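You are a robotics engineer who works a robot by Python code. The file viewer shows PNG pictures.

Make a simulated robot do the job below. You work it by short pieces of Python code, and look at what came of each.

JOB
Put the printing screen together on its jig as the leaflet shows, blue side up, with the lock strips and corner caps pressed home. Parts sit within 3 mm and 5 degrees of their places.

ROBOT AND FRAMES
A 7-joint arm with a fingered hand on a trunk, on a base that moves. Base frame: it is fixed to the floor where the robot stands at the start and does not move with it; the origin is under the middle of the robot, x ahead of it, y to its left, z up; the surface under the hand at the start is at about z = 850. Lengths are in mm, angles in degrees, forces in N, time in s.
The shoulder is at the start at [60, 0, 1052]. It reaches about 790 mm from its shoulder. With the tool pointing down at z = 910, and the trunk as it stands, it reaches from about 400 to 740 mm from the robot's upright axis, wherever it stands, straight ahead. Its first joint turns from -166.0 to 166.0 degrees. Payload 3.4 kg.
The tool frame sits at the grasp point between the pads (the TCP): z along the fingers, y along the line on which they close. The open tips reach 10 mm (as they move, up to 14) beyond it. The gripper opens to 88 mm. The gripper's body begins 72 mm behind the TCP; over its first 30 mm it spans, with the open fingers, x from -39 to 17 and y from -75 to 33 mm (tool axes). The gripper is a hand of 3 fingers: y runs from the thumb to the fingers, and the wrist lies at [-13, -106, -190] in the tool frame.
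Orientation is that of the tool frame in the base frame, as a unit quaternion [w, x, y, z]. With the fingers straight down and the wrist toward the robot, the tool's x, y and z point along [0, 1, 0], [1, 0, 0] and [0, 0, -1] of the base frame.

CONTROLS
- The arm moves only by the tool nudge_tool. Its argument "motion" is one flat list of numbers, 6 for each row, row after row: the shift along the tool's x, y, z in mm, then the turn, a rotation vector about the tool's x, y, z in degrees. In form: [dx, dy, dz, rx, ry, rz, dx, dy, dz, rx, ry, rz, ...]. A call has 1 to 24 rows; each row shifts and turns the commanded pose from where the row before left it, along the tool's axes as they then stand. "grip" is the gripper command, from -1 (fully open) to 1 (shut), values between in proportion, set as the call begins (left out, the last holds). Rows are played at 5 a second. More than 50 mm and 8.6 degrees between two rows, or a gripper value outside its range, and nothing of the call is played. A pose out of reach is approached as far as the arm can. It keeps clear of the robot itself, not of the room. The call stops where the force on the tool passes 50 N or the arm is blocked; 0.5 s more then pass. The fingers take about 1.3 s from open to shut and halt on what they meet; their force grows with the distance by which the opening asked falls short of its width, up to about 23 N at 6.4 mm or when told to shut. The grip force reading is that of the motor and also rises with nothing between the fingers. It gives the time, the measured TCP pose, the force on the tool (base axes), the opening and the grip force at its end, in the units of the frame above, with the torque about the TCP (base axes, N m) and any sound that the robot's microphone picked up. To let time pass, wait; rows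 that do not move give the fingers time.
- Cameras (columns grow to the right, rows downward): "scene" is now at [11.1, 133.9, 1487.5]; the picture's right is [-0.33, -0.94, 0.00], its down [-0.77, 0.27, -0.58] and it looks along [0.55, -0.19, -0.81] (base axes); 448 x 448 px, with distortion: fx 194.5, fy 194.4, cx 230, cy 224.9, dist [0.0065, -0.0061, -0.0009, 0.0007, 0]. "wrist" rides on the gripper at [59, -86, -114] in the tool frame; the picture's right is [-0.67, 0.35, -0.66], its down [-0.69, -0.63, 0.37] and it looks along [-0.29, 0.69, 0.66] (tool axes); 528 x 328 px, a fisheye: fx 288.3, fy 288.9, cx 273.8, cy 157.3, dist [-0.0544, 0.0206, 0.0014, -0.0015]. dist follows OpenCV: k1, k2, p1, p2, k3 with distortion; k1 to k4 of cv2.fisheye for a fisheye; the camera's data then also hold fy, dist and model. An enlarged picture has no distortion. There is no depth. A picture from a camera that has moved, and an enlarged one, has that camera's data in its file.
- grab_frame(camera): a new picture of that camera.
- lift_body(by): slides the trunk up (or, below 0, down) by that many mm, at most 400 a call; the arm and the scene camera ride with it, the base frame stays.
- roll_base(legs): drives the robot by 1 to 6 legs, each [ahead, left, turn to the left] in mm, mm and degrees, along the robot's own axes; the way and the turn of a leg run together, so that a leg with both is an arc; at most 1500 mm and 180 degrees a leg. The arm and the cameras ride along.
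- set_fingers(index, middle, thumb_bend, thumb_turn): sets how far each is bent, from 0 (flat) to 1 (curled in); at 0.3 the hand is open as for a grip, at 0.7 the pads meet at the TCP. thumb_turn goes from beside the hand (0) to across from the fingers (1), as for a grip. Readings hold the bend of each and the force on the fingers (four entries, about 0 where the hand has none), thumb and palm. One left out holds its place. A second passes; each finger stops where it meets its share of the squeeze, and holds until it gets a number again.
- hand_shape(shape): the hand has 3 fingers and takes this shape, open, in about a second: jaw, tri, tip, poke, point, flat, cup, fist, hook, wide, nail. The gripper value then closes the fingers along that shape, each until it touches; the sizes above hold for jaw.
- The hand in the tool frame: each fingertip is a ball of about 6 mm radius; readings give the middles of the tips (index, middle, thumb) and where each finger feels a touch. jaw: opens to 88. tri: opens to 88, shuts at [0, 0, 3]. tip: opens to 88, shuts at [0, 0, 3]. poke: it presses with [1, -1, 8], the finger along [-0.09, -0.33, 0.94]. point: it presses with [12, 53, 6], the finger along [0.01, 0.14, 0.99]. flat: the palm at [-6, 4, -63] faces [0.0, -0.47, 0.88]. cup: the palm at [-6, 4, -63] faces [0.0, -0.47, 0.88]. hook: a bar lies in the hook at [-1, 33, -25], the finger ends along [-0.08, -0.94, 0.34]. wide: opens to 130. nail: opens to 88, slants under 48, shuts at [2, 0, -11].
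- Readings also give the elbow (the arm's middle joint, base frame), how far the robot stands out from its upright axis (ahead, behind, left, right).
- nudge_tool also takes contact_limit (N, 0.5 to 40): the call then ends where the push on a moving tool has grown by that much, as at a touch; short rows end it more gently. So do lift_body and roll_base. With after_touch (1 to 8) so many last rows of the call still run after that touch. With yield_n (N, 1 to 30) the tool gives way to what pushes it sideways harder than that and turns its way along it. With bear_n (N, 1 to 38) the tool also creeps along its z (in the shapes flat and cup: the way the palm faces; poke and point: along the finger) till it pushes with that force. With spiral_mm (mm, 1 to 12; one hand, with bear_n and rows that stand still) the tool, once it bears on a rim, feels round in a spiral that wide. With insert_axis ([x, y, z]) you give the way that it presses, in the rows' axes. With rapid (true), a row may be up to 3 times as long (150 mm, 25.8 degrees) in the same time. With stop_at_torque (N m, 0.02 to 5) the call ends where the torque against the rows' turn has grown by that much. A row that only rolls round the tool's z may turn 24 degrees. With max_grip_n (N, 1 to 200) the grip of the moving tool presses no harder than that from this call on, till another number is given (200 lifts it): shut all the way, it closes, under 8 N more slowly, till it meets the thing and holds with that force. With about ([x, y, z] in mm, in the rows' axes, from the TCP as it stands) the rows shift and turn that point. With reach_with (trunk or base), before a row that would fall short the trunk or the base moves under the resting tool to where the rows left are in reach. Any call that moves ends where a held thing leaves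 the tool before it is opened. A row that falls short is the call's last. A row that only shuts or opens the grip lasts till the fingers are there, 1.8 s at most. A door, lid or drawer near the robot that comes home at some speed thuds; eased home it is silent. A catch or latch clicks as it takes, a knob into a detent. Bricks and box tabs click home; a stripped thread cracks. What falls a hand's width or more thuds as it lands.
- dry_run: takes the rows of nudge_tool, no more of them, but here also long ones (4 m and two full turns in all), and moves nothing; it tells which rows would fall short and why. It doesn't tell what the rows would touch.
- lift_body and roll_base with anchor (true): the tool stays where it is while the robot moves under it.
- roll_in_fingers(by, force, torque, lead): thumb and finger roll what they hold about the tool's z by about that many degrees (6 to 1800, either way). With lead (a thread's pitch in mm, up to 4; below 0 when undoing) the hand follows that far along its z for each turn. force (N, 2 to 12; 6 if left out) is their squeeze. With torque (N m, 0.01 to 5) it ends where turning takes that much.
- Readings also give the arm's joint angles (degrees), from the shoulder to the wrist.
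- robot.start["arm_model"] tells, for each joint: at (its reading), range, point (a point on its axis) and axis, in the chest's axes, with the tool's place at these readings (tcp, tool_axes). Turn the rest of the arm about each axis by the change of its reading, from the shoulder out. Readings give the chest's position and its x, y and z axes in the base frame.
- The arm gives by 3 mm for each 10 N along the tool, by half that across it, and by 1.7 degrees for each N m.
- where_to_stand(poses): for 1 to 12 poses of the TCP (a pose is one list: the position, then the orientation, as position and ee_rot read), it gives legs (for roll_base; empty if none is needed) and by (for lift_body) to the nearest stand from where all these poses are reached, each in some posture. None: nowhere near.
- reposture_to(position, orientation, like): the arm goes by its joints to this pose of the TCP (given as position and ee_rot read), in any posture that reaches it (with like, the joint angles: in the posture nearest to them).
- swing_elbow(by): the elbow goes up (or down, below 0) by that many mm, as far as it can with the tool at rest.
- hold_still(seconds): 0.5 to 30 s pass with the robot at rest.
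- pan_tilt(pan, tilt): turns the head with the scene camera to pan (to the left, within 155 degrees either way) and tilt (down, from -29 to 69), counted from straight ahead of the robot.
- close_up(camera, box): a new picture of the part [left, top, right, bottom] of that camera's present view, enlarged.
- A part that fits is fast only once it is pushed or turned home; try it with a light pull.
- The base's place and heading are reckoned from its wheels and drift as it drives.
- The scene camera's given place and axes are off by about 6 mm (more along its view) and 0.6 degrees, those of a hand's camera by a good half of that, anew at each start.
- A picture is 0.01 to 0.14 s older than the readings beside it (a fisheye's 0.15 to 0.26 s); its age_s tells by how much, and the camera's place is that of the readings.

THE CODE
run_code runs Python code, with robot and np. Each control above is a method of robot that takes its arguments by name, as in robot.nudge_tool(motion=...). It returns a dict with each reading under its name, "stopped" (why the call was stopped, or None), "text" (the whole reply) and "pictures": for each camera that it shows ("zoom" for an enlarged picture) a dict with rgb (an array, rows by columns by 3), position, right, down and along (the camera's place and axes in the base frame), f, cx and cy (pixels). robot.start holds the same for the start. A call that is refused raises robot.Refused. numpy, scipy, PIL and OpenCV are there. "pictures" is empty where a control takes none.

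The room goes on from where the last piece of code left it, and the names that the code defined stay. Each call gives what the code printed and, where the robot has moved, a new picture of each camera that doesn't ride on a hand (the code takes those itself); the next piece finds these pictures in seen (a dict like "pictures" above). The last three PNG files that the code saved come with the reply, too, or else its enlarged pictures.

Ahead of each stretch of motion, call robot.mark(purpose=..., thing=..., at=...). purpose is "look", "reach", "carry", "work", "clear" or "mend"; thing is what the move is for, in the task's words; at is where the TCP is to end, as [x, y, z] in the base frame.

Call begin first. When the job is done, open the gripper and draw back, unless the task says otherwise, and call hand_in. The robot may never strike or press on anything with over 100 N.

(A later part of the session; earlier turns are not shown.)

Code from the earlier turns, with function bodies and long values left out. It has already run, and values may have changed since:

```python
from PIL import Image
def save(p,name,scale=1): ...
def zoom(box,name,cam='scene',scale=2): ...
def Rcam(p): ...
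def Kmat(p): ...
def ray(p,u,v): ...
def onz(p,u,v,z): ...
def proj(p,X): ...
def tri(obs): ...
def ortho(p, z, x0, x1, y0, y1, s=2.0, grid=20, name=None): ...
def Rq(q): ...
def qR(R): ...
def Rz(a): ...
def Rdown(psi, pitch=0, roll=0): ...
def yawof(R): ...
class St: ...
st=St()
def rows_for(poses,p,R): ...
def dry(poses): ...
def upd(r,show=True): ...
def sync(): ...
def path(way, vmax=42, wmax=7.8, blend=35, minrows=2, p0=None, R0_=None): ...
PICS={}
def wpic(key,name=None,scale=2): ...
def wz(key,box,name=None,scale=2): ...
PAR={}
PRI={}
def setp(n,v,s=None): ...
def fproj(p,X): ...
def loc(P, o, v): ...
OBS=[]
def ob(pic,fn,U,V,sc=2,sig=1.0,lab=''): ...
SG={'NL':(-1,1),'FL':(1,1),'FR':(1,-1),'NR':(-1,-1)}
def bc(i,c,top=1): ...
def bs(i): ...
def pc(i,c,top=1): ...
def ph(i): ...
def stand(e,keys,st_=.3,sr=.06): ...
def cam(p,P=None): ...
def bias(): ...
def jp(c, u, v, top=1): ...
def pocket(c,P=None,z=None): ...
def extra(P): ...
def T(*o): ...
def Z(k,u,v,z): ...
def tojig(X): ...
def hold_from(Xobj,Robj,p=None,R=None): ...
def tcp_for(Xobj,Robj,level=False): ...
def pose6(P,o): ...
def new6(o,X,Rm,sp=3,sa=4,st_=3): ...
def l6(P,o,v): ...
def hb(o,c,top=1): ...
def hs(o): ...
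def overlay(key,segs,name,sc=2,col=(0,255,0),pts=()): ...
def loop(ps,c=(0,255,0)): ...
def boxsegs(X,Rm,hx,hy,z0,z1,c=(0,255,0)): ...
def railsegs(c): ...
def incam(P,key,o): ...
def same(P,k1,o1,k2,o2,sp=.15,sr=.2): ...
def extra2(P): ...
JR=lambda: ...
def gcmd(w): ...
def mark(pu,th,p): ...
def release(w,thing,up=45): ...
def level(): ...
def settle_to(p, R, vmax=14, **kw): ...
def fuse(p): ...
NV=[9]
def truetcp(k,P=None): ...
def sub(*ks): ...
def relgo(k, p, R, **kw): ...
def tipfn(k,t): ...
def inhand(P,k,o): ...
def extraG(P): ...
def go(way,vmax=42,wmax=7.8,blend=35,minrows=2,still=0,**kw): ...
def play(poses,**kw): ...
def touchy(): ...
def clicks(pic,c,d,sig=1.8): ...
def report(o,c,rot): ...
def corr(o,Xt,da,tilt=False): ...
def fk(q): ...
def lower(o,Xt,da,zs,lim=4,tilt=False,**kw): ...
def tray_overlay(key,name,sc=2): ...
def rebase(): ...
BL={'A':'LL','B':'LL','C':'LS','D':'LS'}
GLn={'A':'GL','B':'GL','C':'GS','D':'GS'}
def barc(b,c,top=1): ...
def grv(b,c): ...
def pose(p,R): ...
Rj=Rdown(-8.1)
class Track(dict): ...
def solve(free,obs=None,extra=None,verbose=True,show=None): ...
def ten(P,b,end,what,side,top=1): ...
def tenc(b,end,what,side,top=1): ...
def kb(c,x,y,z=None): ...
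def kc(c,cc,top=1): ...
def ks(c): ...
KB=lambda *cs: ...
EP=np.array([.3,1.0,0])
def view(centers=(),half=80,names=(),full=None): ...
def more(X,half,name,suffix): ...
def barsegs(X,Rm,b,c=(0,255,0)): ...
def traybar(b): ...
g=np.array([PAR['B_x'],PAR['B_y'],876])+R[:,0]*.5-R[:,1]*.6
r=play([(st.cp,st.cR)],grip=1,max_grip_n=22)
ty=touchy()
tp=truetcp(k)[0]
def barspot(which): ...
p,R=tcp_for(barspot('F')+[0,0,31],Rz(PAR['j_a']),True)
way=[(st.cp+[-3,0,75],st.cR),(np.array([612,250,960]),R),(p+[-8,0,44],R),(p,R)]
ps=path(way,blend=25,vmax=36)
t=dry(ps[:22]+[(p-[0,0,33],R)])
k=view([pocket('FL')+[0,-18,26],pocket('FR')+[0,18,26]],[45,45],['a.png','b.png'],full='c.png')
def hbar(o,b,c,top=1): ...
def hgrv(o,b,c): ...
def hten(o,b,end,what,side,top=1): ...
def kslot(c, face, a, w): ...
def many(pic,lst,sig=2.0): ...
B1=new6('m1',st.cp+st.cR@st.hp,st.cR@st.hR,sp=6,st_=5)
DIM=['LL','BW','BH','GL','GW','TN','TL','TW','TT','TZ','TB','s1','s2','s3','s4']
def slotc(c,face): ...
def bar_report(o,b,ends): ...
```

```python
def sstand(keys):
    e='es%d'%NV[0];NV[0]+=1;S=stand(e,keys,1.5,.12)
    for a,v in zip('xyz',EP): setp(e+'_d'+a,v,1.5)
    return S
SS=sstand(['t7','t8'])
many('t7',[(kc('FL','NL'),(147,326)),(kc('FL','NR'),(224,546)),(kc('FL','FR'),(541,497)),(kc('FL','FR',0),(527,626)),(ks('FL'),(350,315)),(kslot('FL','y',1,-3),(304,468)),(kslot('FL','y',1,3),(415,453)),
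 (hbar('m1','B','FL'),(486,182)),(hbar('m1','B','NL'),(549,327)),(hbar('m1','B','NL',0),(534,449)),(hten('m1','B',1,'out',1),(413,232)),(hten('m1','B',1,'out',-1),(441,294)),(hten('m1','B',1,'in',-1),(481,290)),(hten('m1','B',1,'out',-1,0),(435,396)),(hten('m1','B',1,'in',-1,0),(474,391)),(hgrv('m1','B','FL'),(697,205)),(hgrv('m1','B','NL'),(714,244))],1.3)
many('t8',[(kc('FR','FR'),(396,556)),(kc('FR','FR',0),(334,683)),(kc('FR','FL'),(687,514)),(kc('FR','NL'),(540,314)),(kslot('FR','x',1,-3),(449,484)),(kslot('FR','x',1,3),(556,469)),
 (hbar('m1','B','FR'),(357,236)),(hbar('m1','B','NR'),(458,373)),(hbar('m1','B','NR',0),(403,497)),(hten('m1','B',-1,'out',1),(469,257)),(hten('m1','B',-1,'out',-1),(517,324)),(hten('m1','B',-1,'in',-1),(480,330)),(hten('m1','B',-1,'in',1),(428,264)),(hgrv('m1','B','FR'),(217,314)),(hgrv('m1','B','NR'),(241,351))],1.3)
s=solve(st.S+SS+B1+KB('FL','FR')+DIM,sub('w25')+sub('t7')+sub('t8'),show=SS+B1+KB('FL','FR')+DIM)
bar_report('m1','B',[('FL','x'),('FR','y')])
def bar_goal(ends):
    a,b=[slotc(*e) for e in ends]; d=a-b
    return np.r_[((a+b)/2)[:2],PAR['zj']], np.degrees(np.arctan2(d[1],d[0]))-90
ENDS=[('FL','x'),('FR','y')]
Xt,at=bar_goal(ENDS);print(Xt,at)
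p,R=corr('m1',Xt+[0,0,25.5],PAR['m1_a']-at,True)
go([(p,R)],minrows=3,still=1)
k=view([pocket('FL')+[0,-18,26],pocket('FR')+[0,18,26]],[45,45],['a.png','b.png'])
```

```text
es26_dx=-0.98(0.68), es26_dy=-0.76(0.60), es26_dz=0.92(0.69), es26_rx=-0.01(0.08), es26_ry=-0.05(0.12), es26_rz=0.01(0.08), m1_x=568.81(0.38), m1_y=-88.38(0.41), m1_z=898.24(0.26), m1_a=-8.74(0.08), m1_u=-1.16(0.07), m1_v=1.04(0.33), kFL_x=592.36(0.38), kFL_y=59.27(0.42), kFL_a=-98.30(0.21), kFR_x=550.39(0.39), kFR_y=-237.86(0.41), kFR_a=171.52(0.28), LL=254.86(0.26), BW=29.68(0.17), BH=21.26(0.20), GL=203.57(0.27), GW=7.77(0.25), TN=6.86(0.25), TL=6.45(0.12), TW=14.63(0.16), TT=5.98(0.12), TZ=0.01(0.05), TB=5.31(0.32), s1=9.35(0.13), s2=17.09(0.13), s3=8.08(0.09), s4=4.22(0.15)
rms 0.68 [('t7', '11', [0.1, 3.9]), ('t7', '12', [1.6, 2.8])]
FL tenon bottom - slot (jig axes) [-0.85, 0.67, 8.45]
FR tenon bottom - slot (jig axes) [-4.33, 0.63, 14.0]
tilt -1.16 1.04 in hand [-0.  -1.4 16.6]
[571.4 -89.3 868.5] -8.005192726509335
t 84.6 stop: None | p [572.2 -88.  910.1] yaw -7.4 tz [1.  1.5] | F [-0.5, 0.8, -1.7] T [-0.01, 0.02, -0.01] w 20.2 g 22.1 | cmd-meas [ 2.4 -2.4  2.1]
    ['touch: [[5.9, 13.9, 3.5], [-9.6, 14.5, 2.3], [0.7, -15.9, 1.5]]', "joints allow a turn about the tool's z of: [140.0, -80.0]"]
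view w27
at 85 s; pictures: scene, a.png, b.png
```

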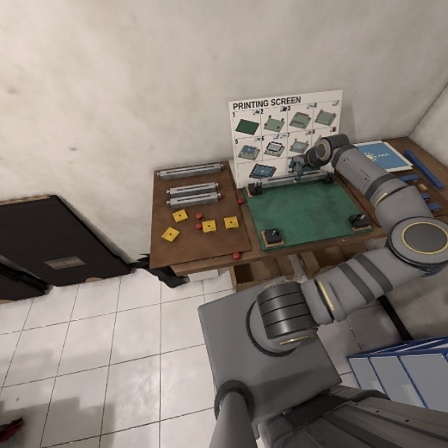

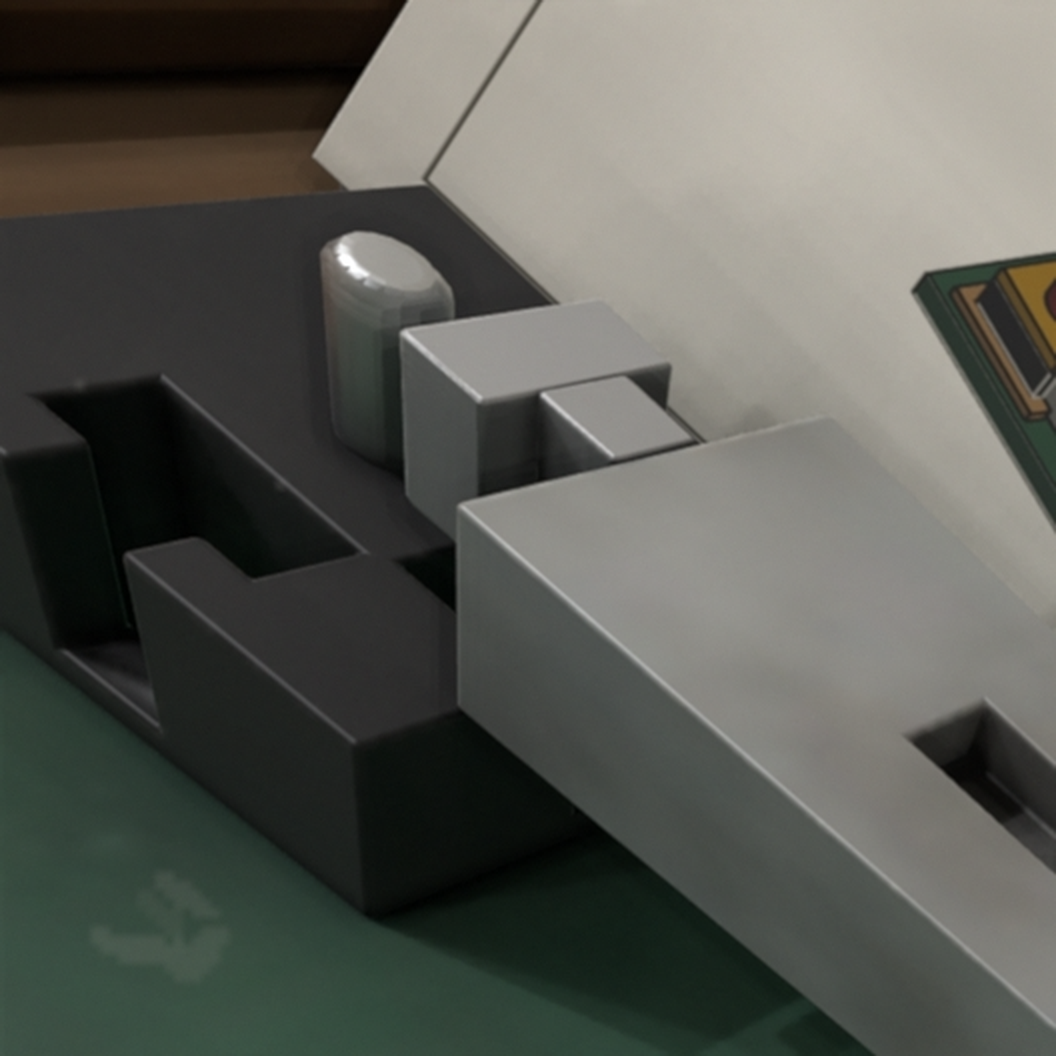

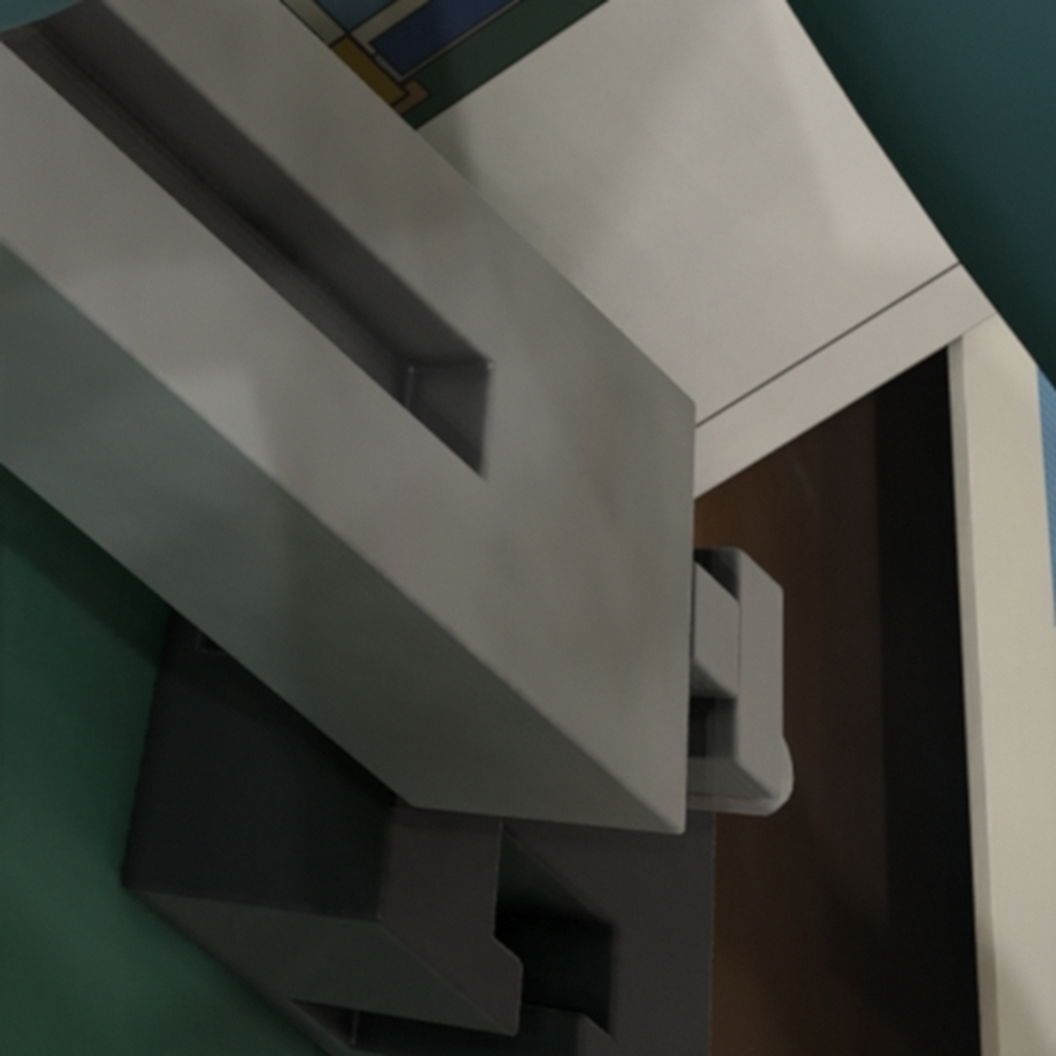

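```python
def follow(o_old,k_old,o_new):
    a,A=inhand(PAR,k_old,o_old);tp,tR=truetcp(st.k);return new6(o_new,tp+tR@a,tR@A,sp=6,st_=5)
B2=follow('m1','w25','m2')
many('w27a',[(kc('FL','NL'),(426,184)),(kc('FL','FR'),(356,745)),(kc('FL','FR',0),(371,917)),(kslot('FL','y',1,-3),(163,374)),(kslot('FL','y',1,3),(364,552)),(kslot('FL','y',2,3),(252,579)),(kslot('FL','y',2,-3),(29,395)),(kslot('FL','y','f',4),(124,556)),(kslot('FL','x',1,-3),(394,560)),(ks('FL'),(388,264)),
 (hbar('m2','B','NL'),(459,504)),(hbar('m2','B','FL'),(829,417)),(hbar('m2','B','NL',0),(458,706)),(hten('m2','B',1,'out',-1),(401,330)),(hten('m2','B',1,'out',1),(600,300)),(hten('m2','B',1,'in',1),(671,365)),(hten('m2','B',1,'in',-1),(479,401)),(hten('m2','B',1,'out',-1,0),(405,494)),(hgrv('m2','B','NL'),(904,737)),(hgrv('m2','B','FL'),(986,699))])
many('w27b',[(kc('FR','FR'),(380,918)),(kc('FR','FR',0),(122,884)),(kslot('FR','x','f',-4),(516,1034)),(kslot('FR','x',2,-4),(523,966)),(kslot('FR','x',2,-3),(495,936)),(kslot('FR','x',1,3),(615,924)),(kslot('FR','x',2,3),(611,1036)),
 (hbar('m2','B','FR'),(696,402)),(hbar('m2','B','NR'),(685,833)),(hbar('m2','B','NR',0),(413,805)),(hgrv('m2','B','FR'),(493,360)),(hgrv('m2','B','NR'),(485,478)),(hten('m2','B',-1,'out',1),(784,590)),(hten('m2','B',-1,'in',1),(739,548)),(hten('m2','B',-1,'in',-1),(736,757))])
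OBS[:]=[o for o in OBS if not(o[0]=='t7' and o[5] in('11','12'))]
S25=[f'e25_{t}{a}' for t in 'dr' for a in 'xyz']
s=solve(S25+st.S+SS+B1+B2+KB('FL','FR')+DIM,sub('w25')+sub('t7')+sub('t8')+sub('w27'),extra=lambda P:same(P,'w25','m1','w27','m2',.3,.3),show=B2+KB('FL','FR'))
bar_report('m2','B',ENDS);Xt,at=bar_goal(ENDS);print(Xt,at,pose6(PAR,'m2')[0]-Xt)
```

```text
m2_x=571.44(0.38), m2_y=-89.26(0.47), m2_z=894.82(0.28), m2_a=-7.77(0.10), m2_u=0.00(0.13), m2_v=-0.09(0.30), kFL_x=592.39(0.36), kFL_y=59.36(0.43), kFL_a=-98.26(0.16), kFR_x=550.41(0.36), kFR_y=-237.60(0.43), kFR_a=171.52(0.25)
rms 0.52 []
FL tenon bottom - slot (jig axes) [-0.55, -0.01, 8.04]
FR tenon bottom - slot (jig axes) [0.6, -0.27, 8.02]
tilt 0.0 -0.09 in hand [ 0.1 -1.4 16.6]
[571.4 -89.1 868.5] -8.014048902337791 [ 0.  -0.1 26.4]
at 85 s; pictures: none, as the robot has not moved
```

```python
lower('m2',Xt,PAR['m2_a']-at,[25.5,24,22,20,18,16,14,12],lim=3)
k=view([pocket('FL')+[0,-18,20],pocket('FR')+[0,18,20]],[45,45],['a.png','b.png'])
```

```text
t 86.4 stop: stopped in row 7: the force on the tool changed by as much as was asked; the commanded pose now lies on the row's line, as far along as the tool got | p [572.2 -87.2 905.4] yaw -7.4 tz [1.  1.5] | F [0.9, 0.8, -1.1] T [-0.05, 0.04, 0.02] w 20.2 g 22.2 | cmd-meas [ 2.3 -3.   0.7]
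    ['touch: [[5.1, 13.5, 3.2], [-10.2, 13.8, 3.2], [1.6, -15.8, 1.8]]', "joints allow a turn about the tool's z of: [140.0, -80.0]", "stopped in row 7: the force on the tool changed by as much as was asked; the commanded pose now lies on the row's line, as far along as the tool got"]
height over goal by reading 20.3
view w28
at 86 s; pictures: scene, a.png, b.png
```

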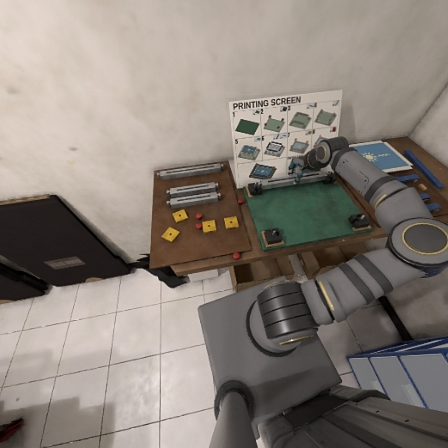

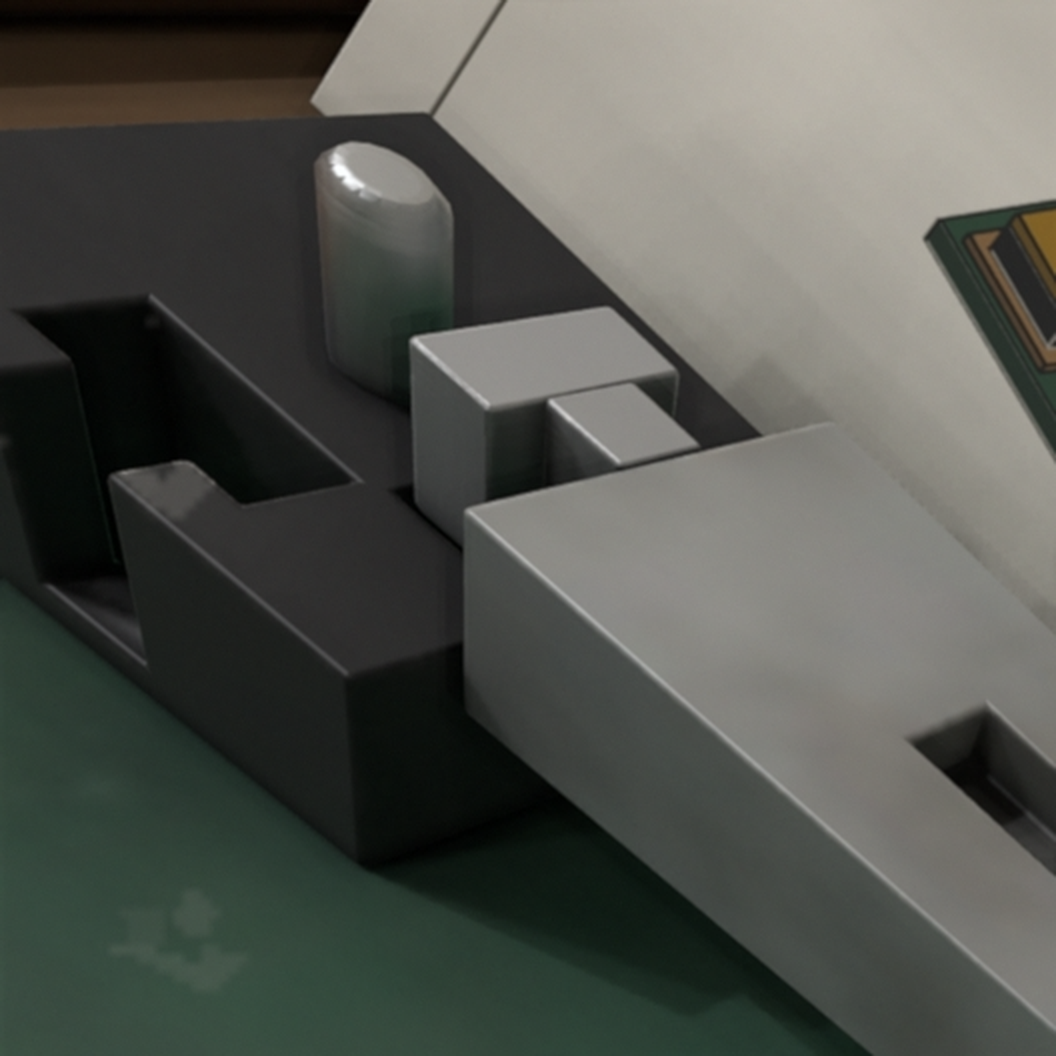

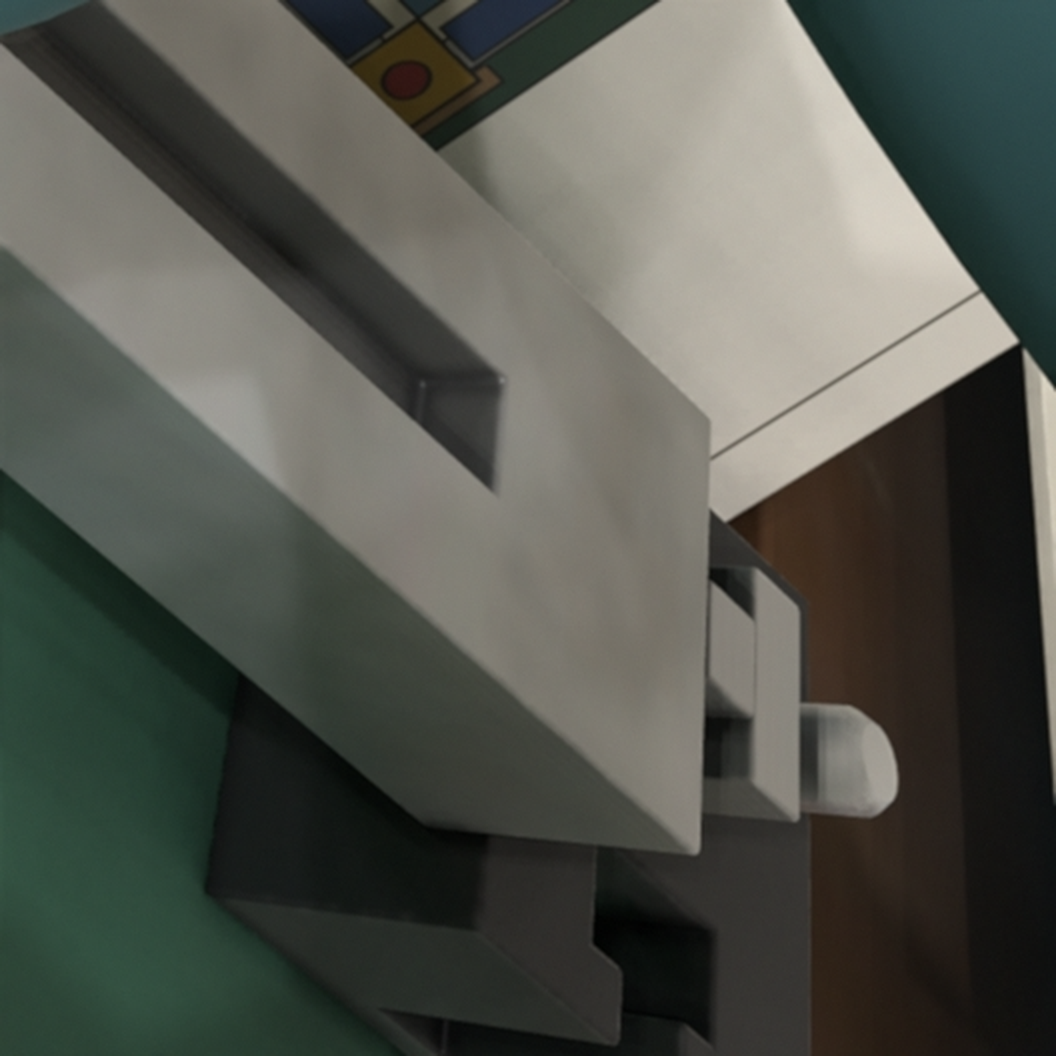

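```python
B3=follow('m2','w27','m3')
many('w28a',[(kc('FL','NL'),(430,113)),(kc('FL','FR'),(347,678)),(kc('FL','FR',0),(362,866)),(kslot('FL','y',1,-3),(150,295)),(kslot('FL','y',1,3),(361,481)),(kslot('FL','y',2,3),(244,505)),(kslot('FL','y',2,-3),(12,311)),(kslot('FL','y','f',4),(108,475)),(kslot('FL','x',1,-3),(388,490)),(ks('FL'),(383,176)),
 (hbar('m3','B','NL'),(465,510)),(hbar('m3','B','FL'),(831,422)),(hbar('m3','B','NL',0),(465,708)),(hten('m3','B',1,'out',-1),(410,337)),(hten('m3','B',1,'out',1),(609,306)),(hten('m3','B',1,'in',1),(679,372)),(hten('m3','B',1,'in',-1),(487,407)),(hten('m3','B',1,'out',-1,0),(414,501)),(hgrv('m3','B','NL'),(907,741)),(hgrv('m3','B','FL'),(990,704))])
many('w28b',[(kc('FR','FR'),(479,931)),(kc('FR','FR',0),(205,889)),(kslot('FR','x','f',-4),(617,1046)),(kslot('FR','x',2,-4),(623,972)),(kslot('FR','x',2,-3),(593,943)),(kslot('FR','x',1,3),(717,930)),(kslot('FR','x',2,3),(714,1048)),(ks('FR'),(877,766)),(kc('FR','NL'),(808,603)),
 (hbar('m3','B','FR'),(711,422)),(hbar('m3','B','NR'),(699,854)),(hbar('m3','B','NR',0),(425,824)),(hgrv('m3','B','FR'),(506,374)),(hgrv('m3','B','NR'),(497,493)),(hten('m3','B',-1,'out',1),(801,609)),(hten('m3','B',-1,'out',-1),(799,822)),(hten('m3','B',-1,'in',1),(755,567)),(hten('m3','B',-1,'in',-1),(751,779))])
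def SN(n): return [f'e{n}_{t}{a}' for t in 'dr' for a in 'xyz']
s=solve(S25+SN(27)+st.S+SS+B1+B2+B3+KB('FL','FR')+DIM,sub('w25','t7','t8','w27','w28'),extra=[lambda P:same(P,'w25','m1','w27','m2',.3,.3),lambda P:same(P,'w27','m2','w28','m3',.4,.6)],show=B3+KB('FL','FR')+DIM)
bar_report('m3','B',ENDS);Xt,at=bar_goal(ENDS);print(Xt,at,pose6(PAR,'m3')[0]-Xt)
PICS['t9']=dict(zoom([246,176,270,200],'a.png'),kind='s');PICS['t10']=dict(zoom([316,164,340,188],'b.png'),kind='s')
```

```text
m3_x=571.07(0.38), m3_y=-88.99(0.49), m3_z=887.08(0.26), m3_a=-8.26(0.10), m3_u=-0.36(0.13), m3_v=-0.24(0.33), kFL_x=592.40(0.35), kFL_y=59.54(0.45), kFL_a=-98.40(0.14), kFR_x=550.52(0.35), kFR_y=-237.41(0.45), kFR_a=171.61(0.19), LL=254.72(0.27), BW=29.65(0.13), BH=21.39(0.16), GL=203.53(0.24), GW=8.05(0.17), TN=6.86(0.25), TL=6.49(0.09), TW=14.63(0.11), TT=6.02(0.09), TZ=-0.01(0.05), TB=5.61(0.25), s1=9.29(0.08), s2=17.12(0.08), s3=8.16(0.06), s4=4.17(0.11)
rms 0.5 []
FL tenon bottom - slot (jig axes) [0.23, 0.04, -0.5]
FR tenon bottom - slot (jig axes) [-1.03, -0.2, 1.22]
tilt -0.36 -0.24 in hand [-0.3 -1.3 16.6]
[571.5 -88.9 868.5] -7.991553896010416 [-0.4 -0.1 18.6]
at 86 s; pictures: a.png, b.png
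```

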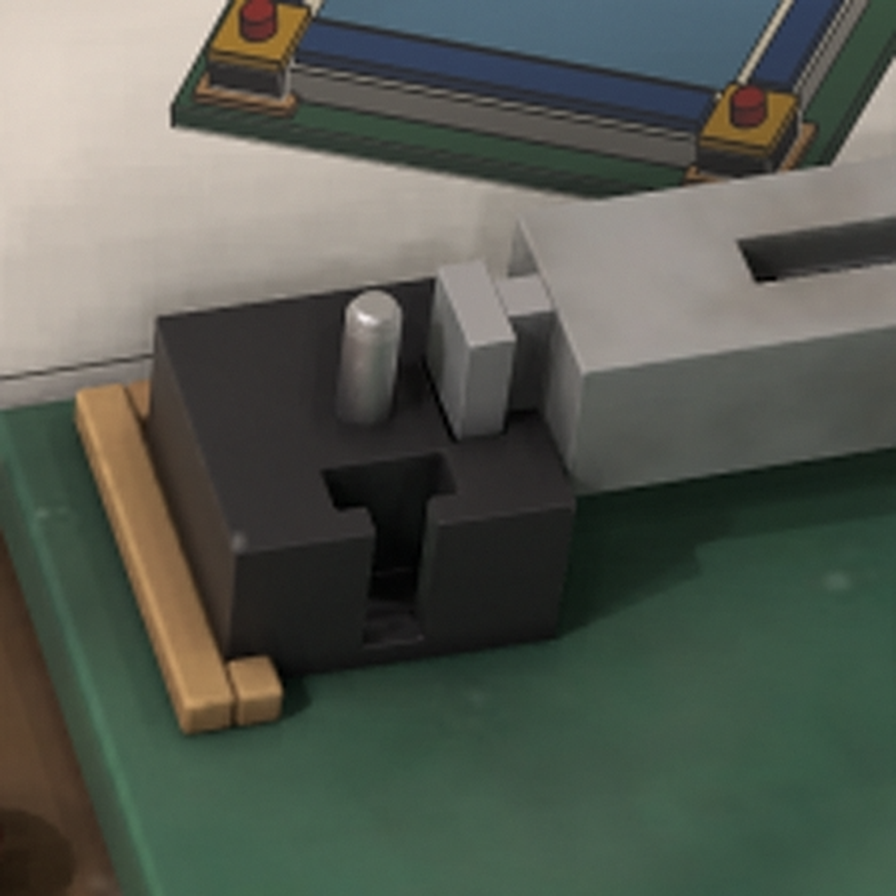

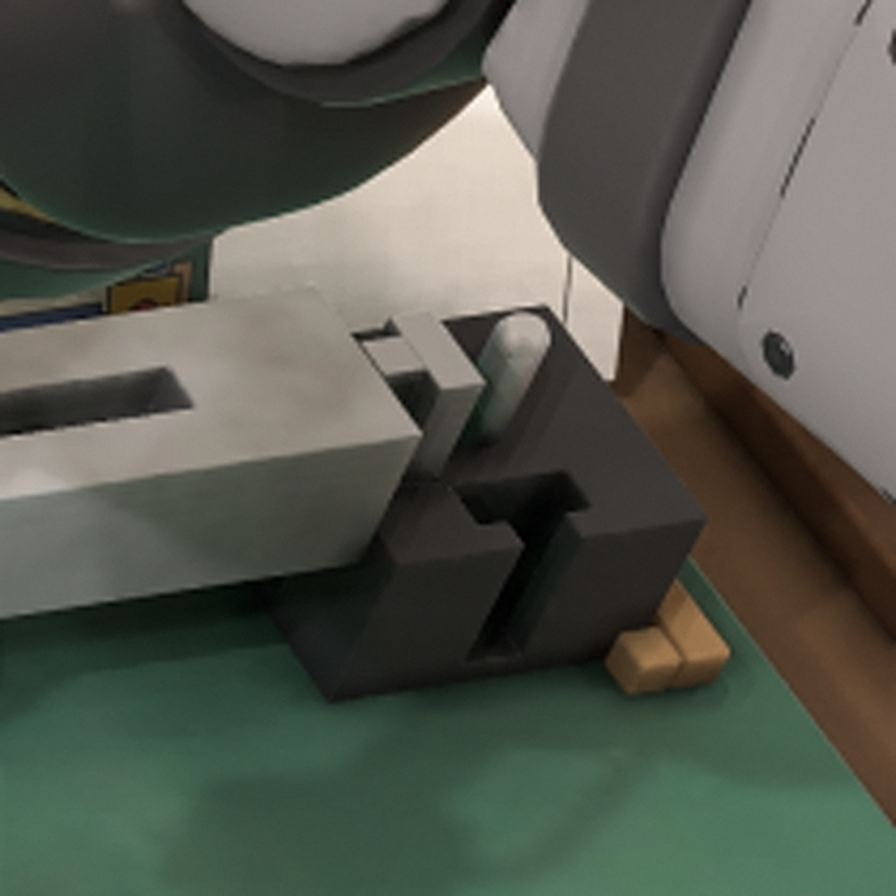

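```python
lower('m3',Xt,PAR['m3_a']-at,[19.5,19.5,18,16.5,15,13,11],lim=3)
k=view([pocket('FL')+[0,-18,20],pocket('FR')+[0,18,20]],[45,45],['a.png','b.png'])
```

```text
t 88.3 stop: None | p [572.7 -87.9 896.7] yaw -7.6 tz [1.1 1.2] | F [-0.2, 0.6, -1.2] T [0.0, -0.01, -0.01] w 20.2 g 21.9 | cmd-meas [ 2.2 -2.3  1.8]
    ['touch: [[5.5, 13.7, 3.5], [-9.0, 13.9, 4.7], [0.3, -16.1, 1.7]]', "joints allow a turn about the tool's z of: [140.0, -80.0]"]
height over goal by reading 11.6
view w29
at 88 s; pictures: scene, a.png, b.png
```

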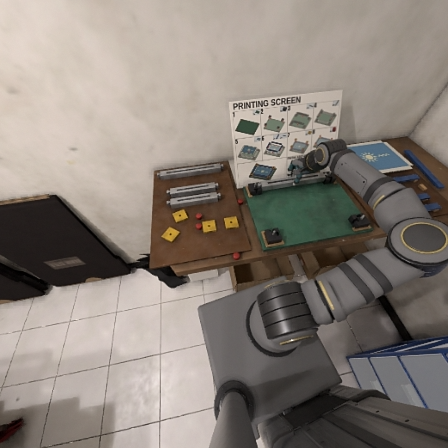

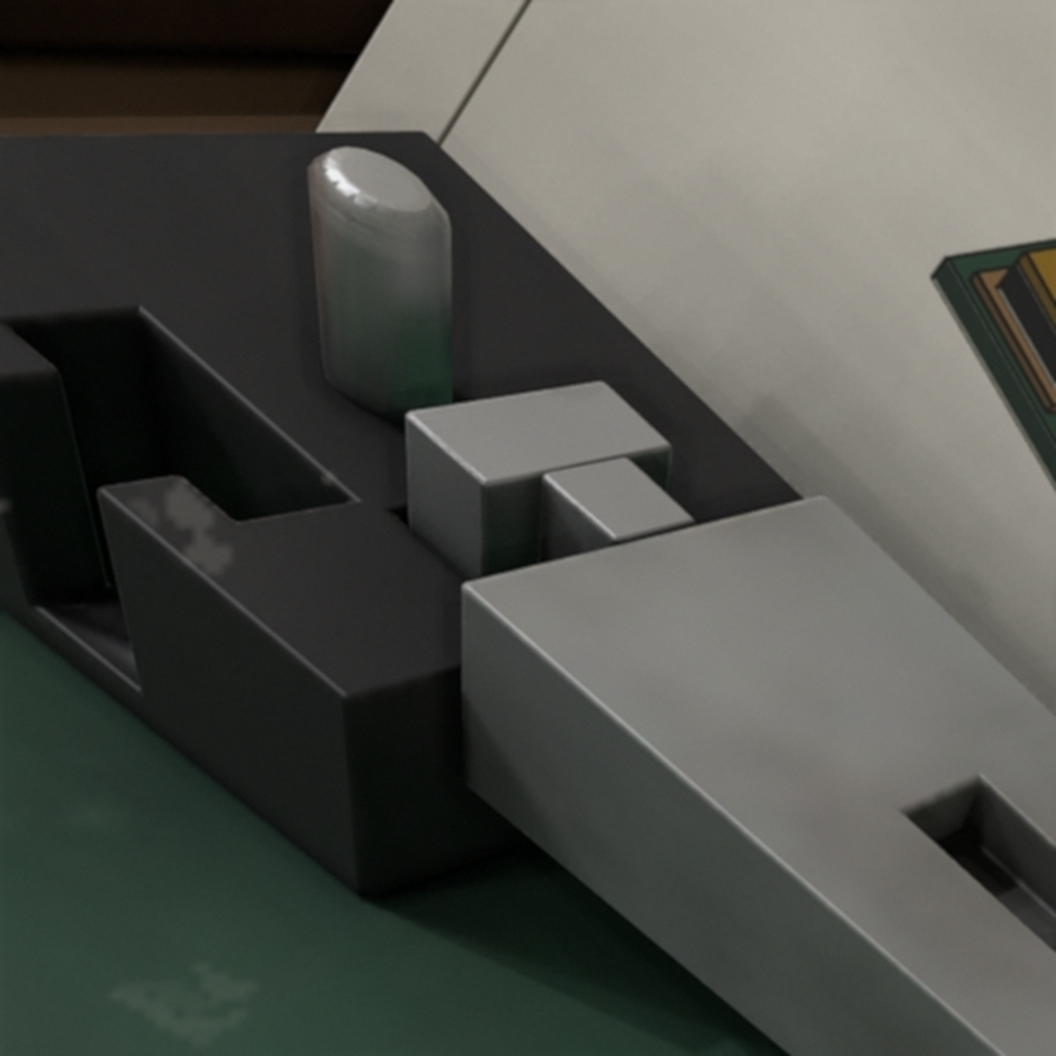

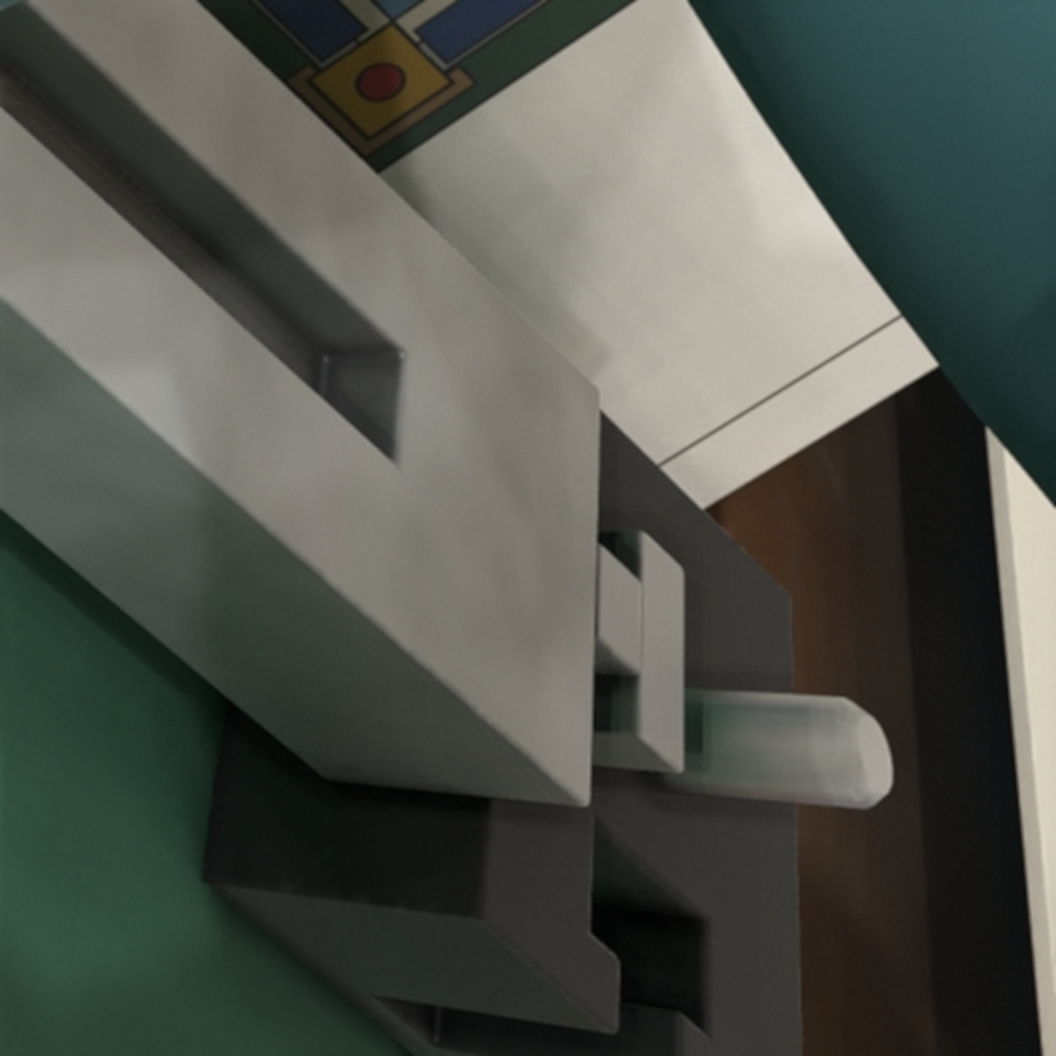

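```python
r=play([(st.goal+[0,0,z],st.cR) for z in (8,5,2,0,-2,-3.5)],contact_limit=7)
print('height',st.p[2]+st.e0[2]-st.goal[2])
k=view([pocket('FL')+[0,-18,20],pocket('FR')+[0,18,20]],[45,45],[None,None])
Image.fromarray(np.hstack([PICS[k+'a']['rgb'],PICS[k+'b']['rgb']]).astype('uint8')).save('a.png')
```

```text
t 89.7 stop: None | p [573.7 -87.2 884.8] yaw -7.6 tz [1.1 1.3] | F [-0.3, -1.4, 4.1] T [-0.03, 0.05, -0.03] w 20.3 g 22.1 | cmd-meas [ 1.2 -3.  -0.8]
    ['touch: [[6.4, 14.2, 3.8], [-9.2, 13.8, 3.3], [0.2, -15.9, 1.5]]', "joints allow a turn about the tool's z of: [150.0, -80.0]"]
height -0.30434725866791723
view w30
at 90 s; pictures: scene, a.png
```

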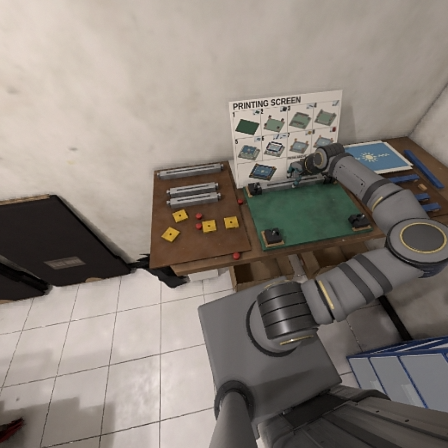

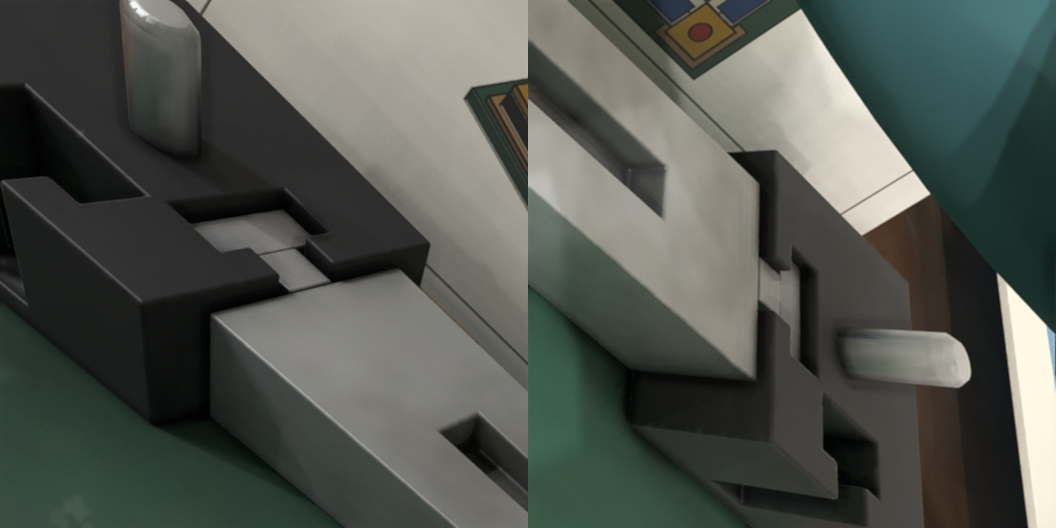

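```python
st.cp=st.goal+[0,0,-3.5]-st.e0
mark('clear','long bar',st.cp+[0,0,60])
r=play([(st.cp+[0,0,2.5],st.cR)]*3,grip=gcmd(42))
R=Rdown(PAR['A_a']); g=np.array([PAR['A_x'],PAR['A_y'],875])+R[:,0]*0+R[:,1]*0
way=[(st.cp+[-5,0,60],Rj),(np.array([615,215,955]),R),(g+[-15,0,65],R),(g+[0,0,25],R)]
t=dry(way+[(g,R)]);print(t[:400]);assert t.startswith('every')
mark('reach','long bar',g)
go(way,blend=25,still=1,vmax=44)
k=view([loc(PAR,'A',[0,110,875]),loc(PAR,'A',[0,-115,875])],45)
for a,v in zip('xyz',st.cp-truetcp(k)[0]): PAR[st.e+'_d'+a]+=v
overlay(k+'a',traybar('A'),'a.png');overlay(k+'b',traybar('A'),'b.png');print(st.last['fingertips'])
```

```text
t 90.9 stop: None | p [573.6 -86.4 884.9] yaw -7.6 tz [1.1 1.2] | F [0.7, -0.3, 0.7] T [0.02, 0.0, 0.0] w 38.4 g 0.2 | cmd-meas [-1.1 -2.8 -0.8]
    ['mean force: [0.09, -0.63, 0.84]', "joints allow a turn about the tool's z of: [150.0, -80.0]"]
every row is in reach
fingertips at the last pose, as now bent (base frame): [[822.0, 271.0, 872.0], [820.0, 255.0, 872.0], [768.0, 273.0, 873.0]]
t 95.1 stop: None | p [796.1 270.  901.7] yaw -8.4 tz [-0.1  0.1] | F [0.4, -1.0, -0.4] T [0.0, 0.02, 0.0] w 39.6 g 0.1 | cmd-meas [-2.5 -1.9 -1.7]
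    ["joints allow a turn about the tool's z of: [0.0, -40.0]"]
view w31
[[6.4, 25.7, 4.8], [-10.3, 26.8, 3.2], [0.0, -27.4, 2.9]]
at 95 s; pictures: scene, a.png, b.png
```

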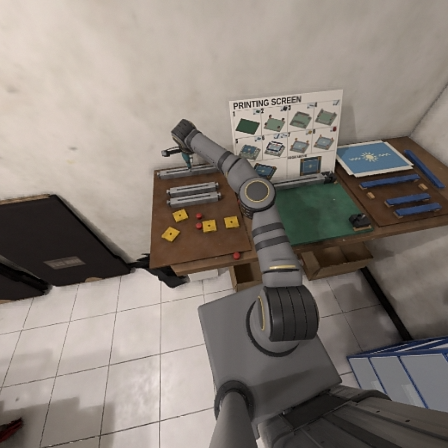

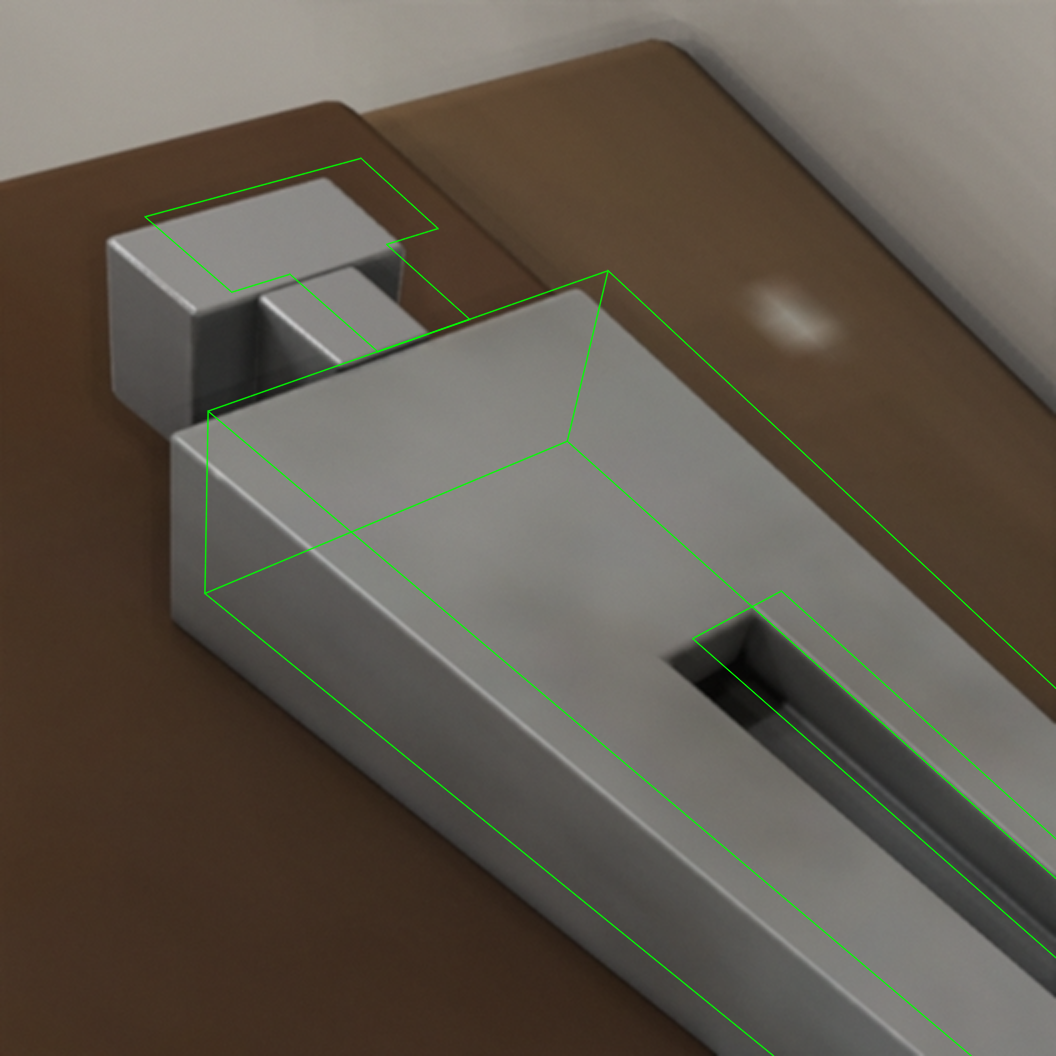

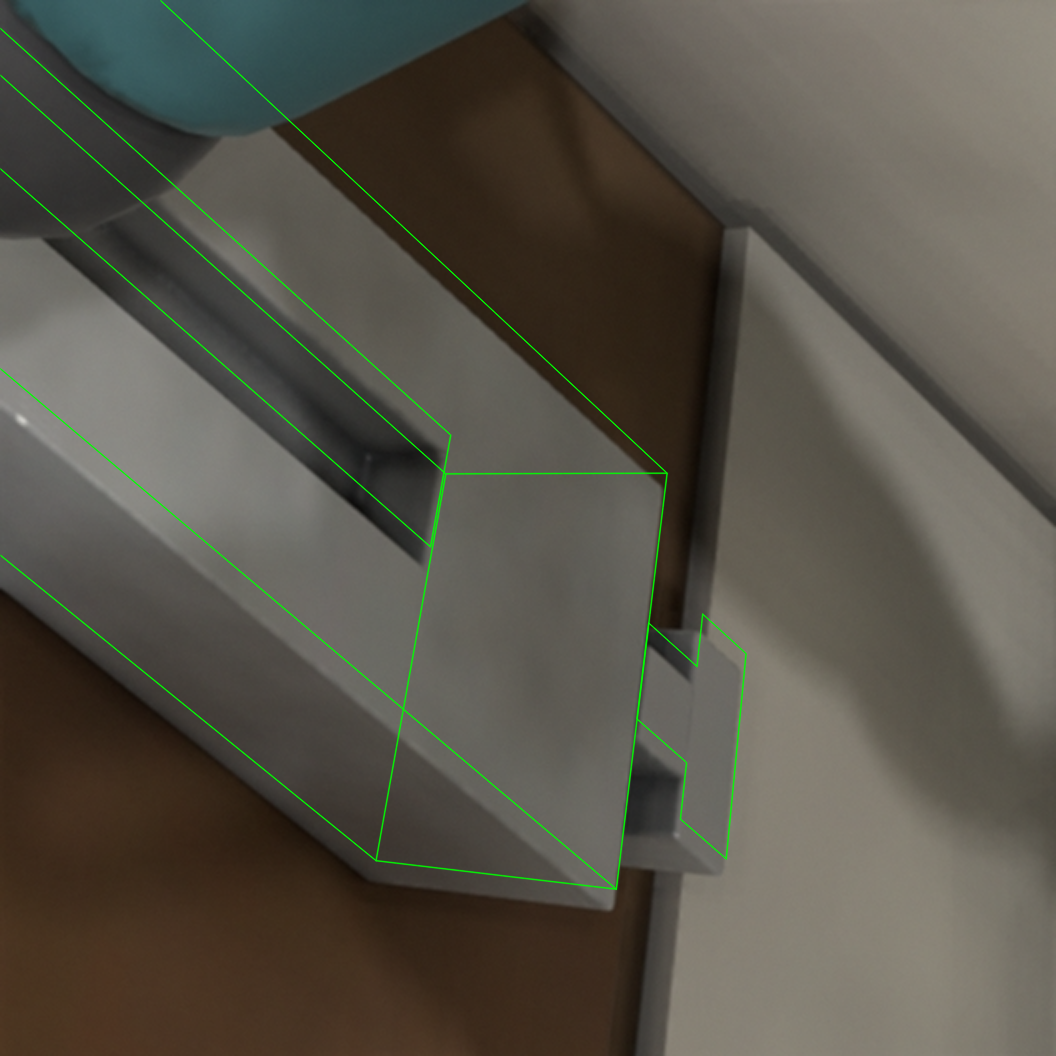

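```python
st.cp=st.cp+[1.7,-.2,0]; st.e0=st.cp-st.p
R=st.cR
r=play([(g+R[:,1]*.8+[0,0,z],R) for z in (18,11,5,-.5)],contact_limit=5)
assert not r['stopped']
r=play([(st.cp,st.cR)],grip=1,max_grip_n=22)
assert 18<r['gripper_width']<32
ty=touchy();print(ty,r['finger forces'])
hold_from(st.cp+R@np.array([0,ty,16]),Rz(yawof(R)-.3),st.cp,st.cR)
p,R=tcp_for(barspot('N')+[0,0,31],Rz(PAR['j_a']),True);print(p,yawof(R))
mark('carry','long bar',p)
way=[(st.cp+[-8,0,75],st.cR),(np.array([600,235,965]),R),(p+[12,12,50],R),(p,R)]
ps=path(way,blend=25,vmax=38);print(len(ps));t=dry(ps[:22]+[(p-[0,0,34],R)]);print(t[:300]);assert t.startswith('every')
go(way,blend=25,still=1,vmax=38);print(st.last['joint angles'],st.last['elbow'])
k=view([pocket('NL')+[0,-18,26],pocket('NR')+[0,18,26]],[45,45],['a.png','b.png'])
```

```text
t 96.6 stop: None | p [796.2 269.2 876.9] yaw -8.3 tz [-0.1  0.2] | F [-0.8, 0.1, -0.5] T [0.02, 0.03, 0.02] w 39.6 g 0.0 | cmd-meas [-1.8 -1.2 -2.4]
    ["joints allow a turn about the tool's z of: [0.0, -40.0]"]
t 97.8 stop: None | p [796.1 269.4 876.6] yaw -8.2 tz [-0.1  0.2] | F [0.0, 0.8, -0.4] T [0.01, -0.01, 0.0] w 23.0 g 21.7 | cmd-meas [-1.7 -1.4 -2.1]
    ['mean force: [0.41, -0.23, 0.03]', 'touch: [[3.8, 13.5, 4.0], [-8.8, 13.2, 2.4], [0.4, -17.2, 2.5]]', "joints allow a turn about the tool's z of: [0.0, -40.0]"]
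-1.9249999999999998 [14.4, 6.3, 0.1, 0.1, 20.7, 0.0]
[355.2 -58.7 915.5] -7.820875904250997
20
would fall short: row 19, 20, 21 (row 19: the arm would meet the robot's body; short by 25.0 mm and 0.0 degrees; another posture of the arm reaches the last pose; with reach_with the robot looks for a place from which the rows are in reach)
fingertips at the last pose, as now bent (base frame): [[37
Traceback (most recent call last):
  File "code68", line 13, in <module>
    ps=path(way,blend=25,vmax=38);print(len(ps));t=dry(ps[:22]+[(p-[0,0,34],R)]);print(t[:300]);assert t.startswith('every')
                                                                                                       ~~~~~~~~~~~~^^^^^^^^^
AssertionError
at 98 s; pictures: scene
```

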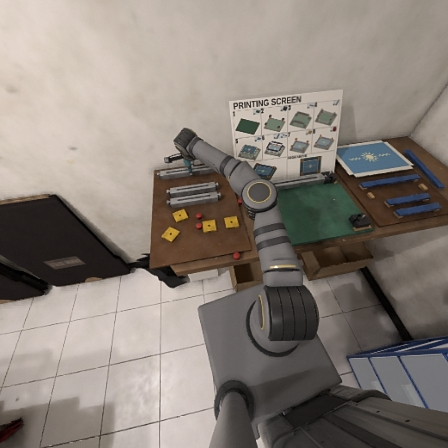

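```python
print(t[:330]);print(st.last['joint angles'],st.last['elbow'])
def drys(way,shift): 
    t=dry([(np.array(p)-shift,R) for p,R in way]); return 'ok' if t.startswith('every') else t.split('\n')[0][17:150]
pN=p.copy()
wayN=[(np.array([600,235,965]),R),(pN+[12,12,50],R),(pN-[0,0,34],R)]
wayS=[(pN+[0,0,60],R),(np.array([626,292,960]),R),(np.array([626,292,875]),R),(np.array([626,292,960]),R),(np.array([441,-223,960]),Rdown(-98)),(np.array([441,-223,883]),Rdown(-98))]
wayS2=[(np.array([441,-223,960]),Rdown(-98)),(np.array([682,284,960]),R),(np.array([682,284,875]),R),(np.array([483,74,960]),Rdown(-98)),(np.array([483,74,883]),Rdown(-98))]
for sh in ([0,0,0],[0,0,-60],[0,0,60],[-40,0,0],[-60,-30,0],[-40,-60,0],[-70,-70,0],[0,-90,0]):
    sh=np.array(sh,float);print(sh,'|',drys(wayN,sh),'|',drys(wayN+wayS,sh)[:90])
```

```text
would fall short: row 19, 20, 21 (row 19: the arm would meet the robot's body; short by 25.0 mm and 0.0 degrees; another posture of the arm reaches the last pose; with reach_with the robot looks for a place from which the rows are in reach)
fingertips at the last pose, as now bent (base frame): [[371.0, -54.0, 878.0], [370.0, -6
[-162.0, -75.9, -98.5, 48.4, -98.0, 64.6, 43.2] [403.5, 145.5, 1040.0]
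[0. 0. 0.] |  row 3 (row 3: the arm would meet the robot's body; short by 73.0 mm and 0.0 degrees; another posture of the arm reaches the last pos |  row 3, 4 (row 3: the arm would meet the robot's body; short by 73.0 mm and 0.0 degrees; a
[  0.   0. -60.] |  row 3 (row 3: the arm would meet the robot's body; short by 20.0 mm and 0.0 degrees; another posture of the arm reaches the last pos |  row 3 (row 3: the arm would meet the robot's body; short by 20.0 mm and 0.0 degrees; anot
[ 0.  0. 60.] |  row 2, 3 (row 2: the arm would meet the robot's body; short by 23.0 mm and 0.0 degrees; another posture of the arm reaches the last  |  row 2, 3, 4 (row 2: the arm would meet the robot's body; short by 23.0 mm and 0.0 degrees
[-40.   0.   0.] | ok | ok
[-60. -30.   0.] | ok | ok
[-40. -60.   0.] | ok | ok
[-70. -70.   0.] | ok | ok
[  0. -90.   0.] |  row 3 (row 3: the arm would meet the robot's body; short by 80.0 mm and 0.0 degrees; the last pose is in reach with the trunk moved  |  row 3, 4 (row 3: the arm would meet the robot's body; short by 80.0 mm and 0.0 degrees; a
at 98 s; pictures: scene
```

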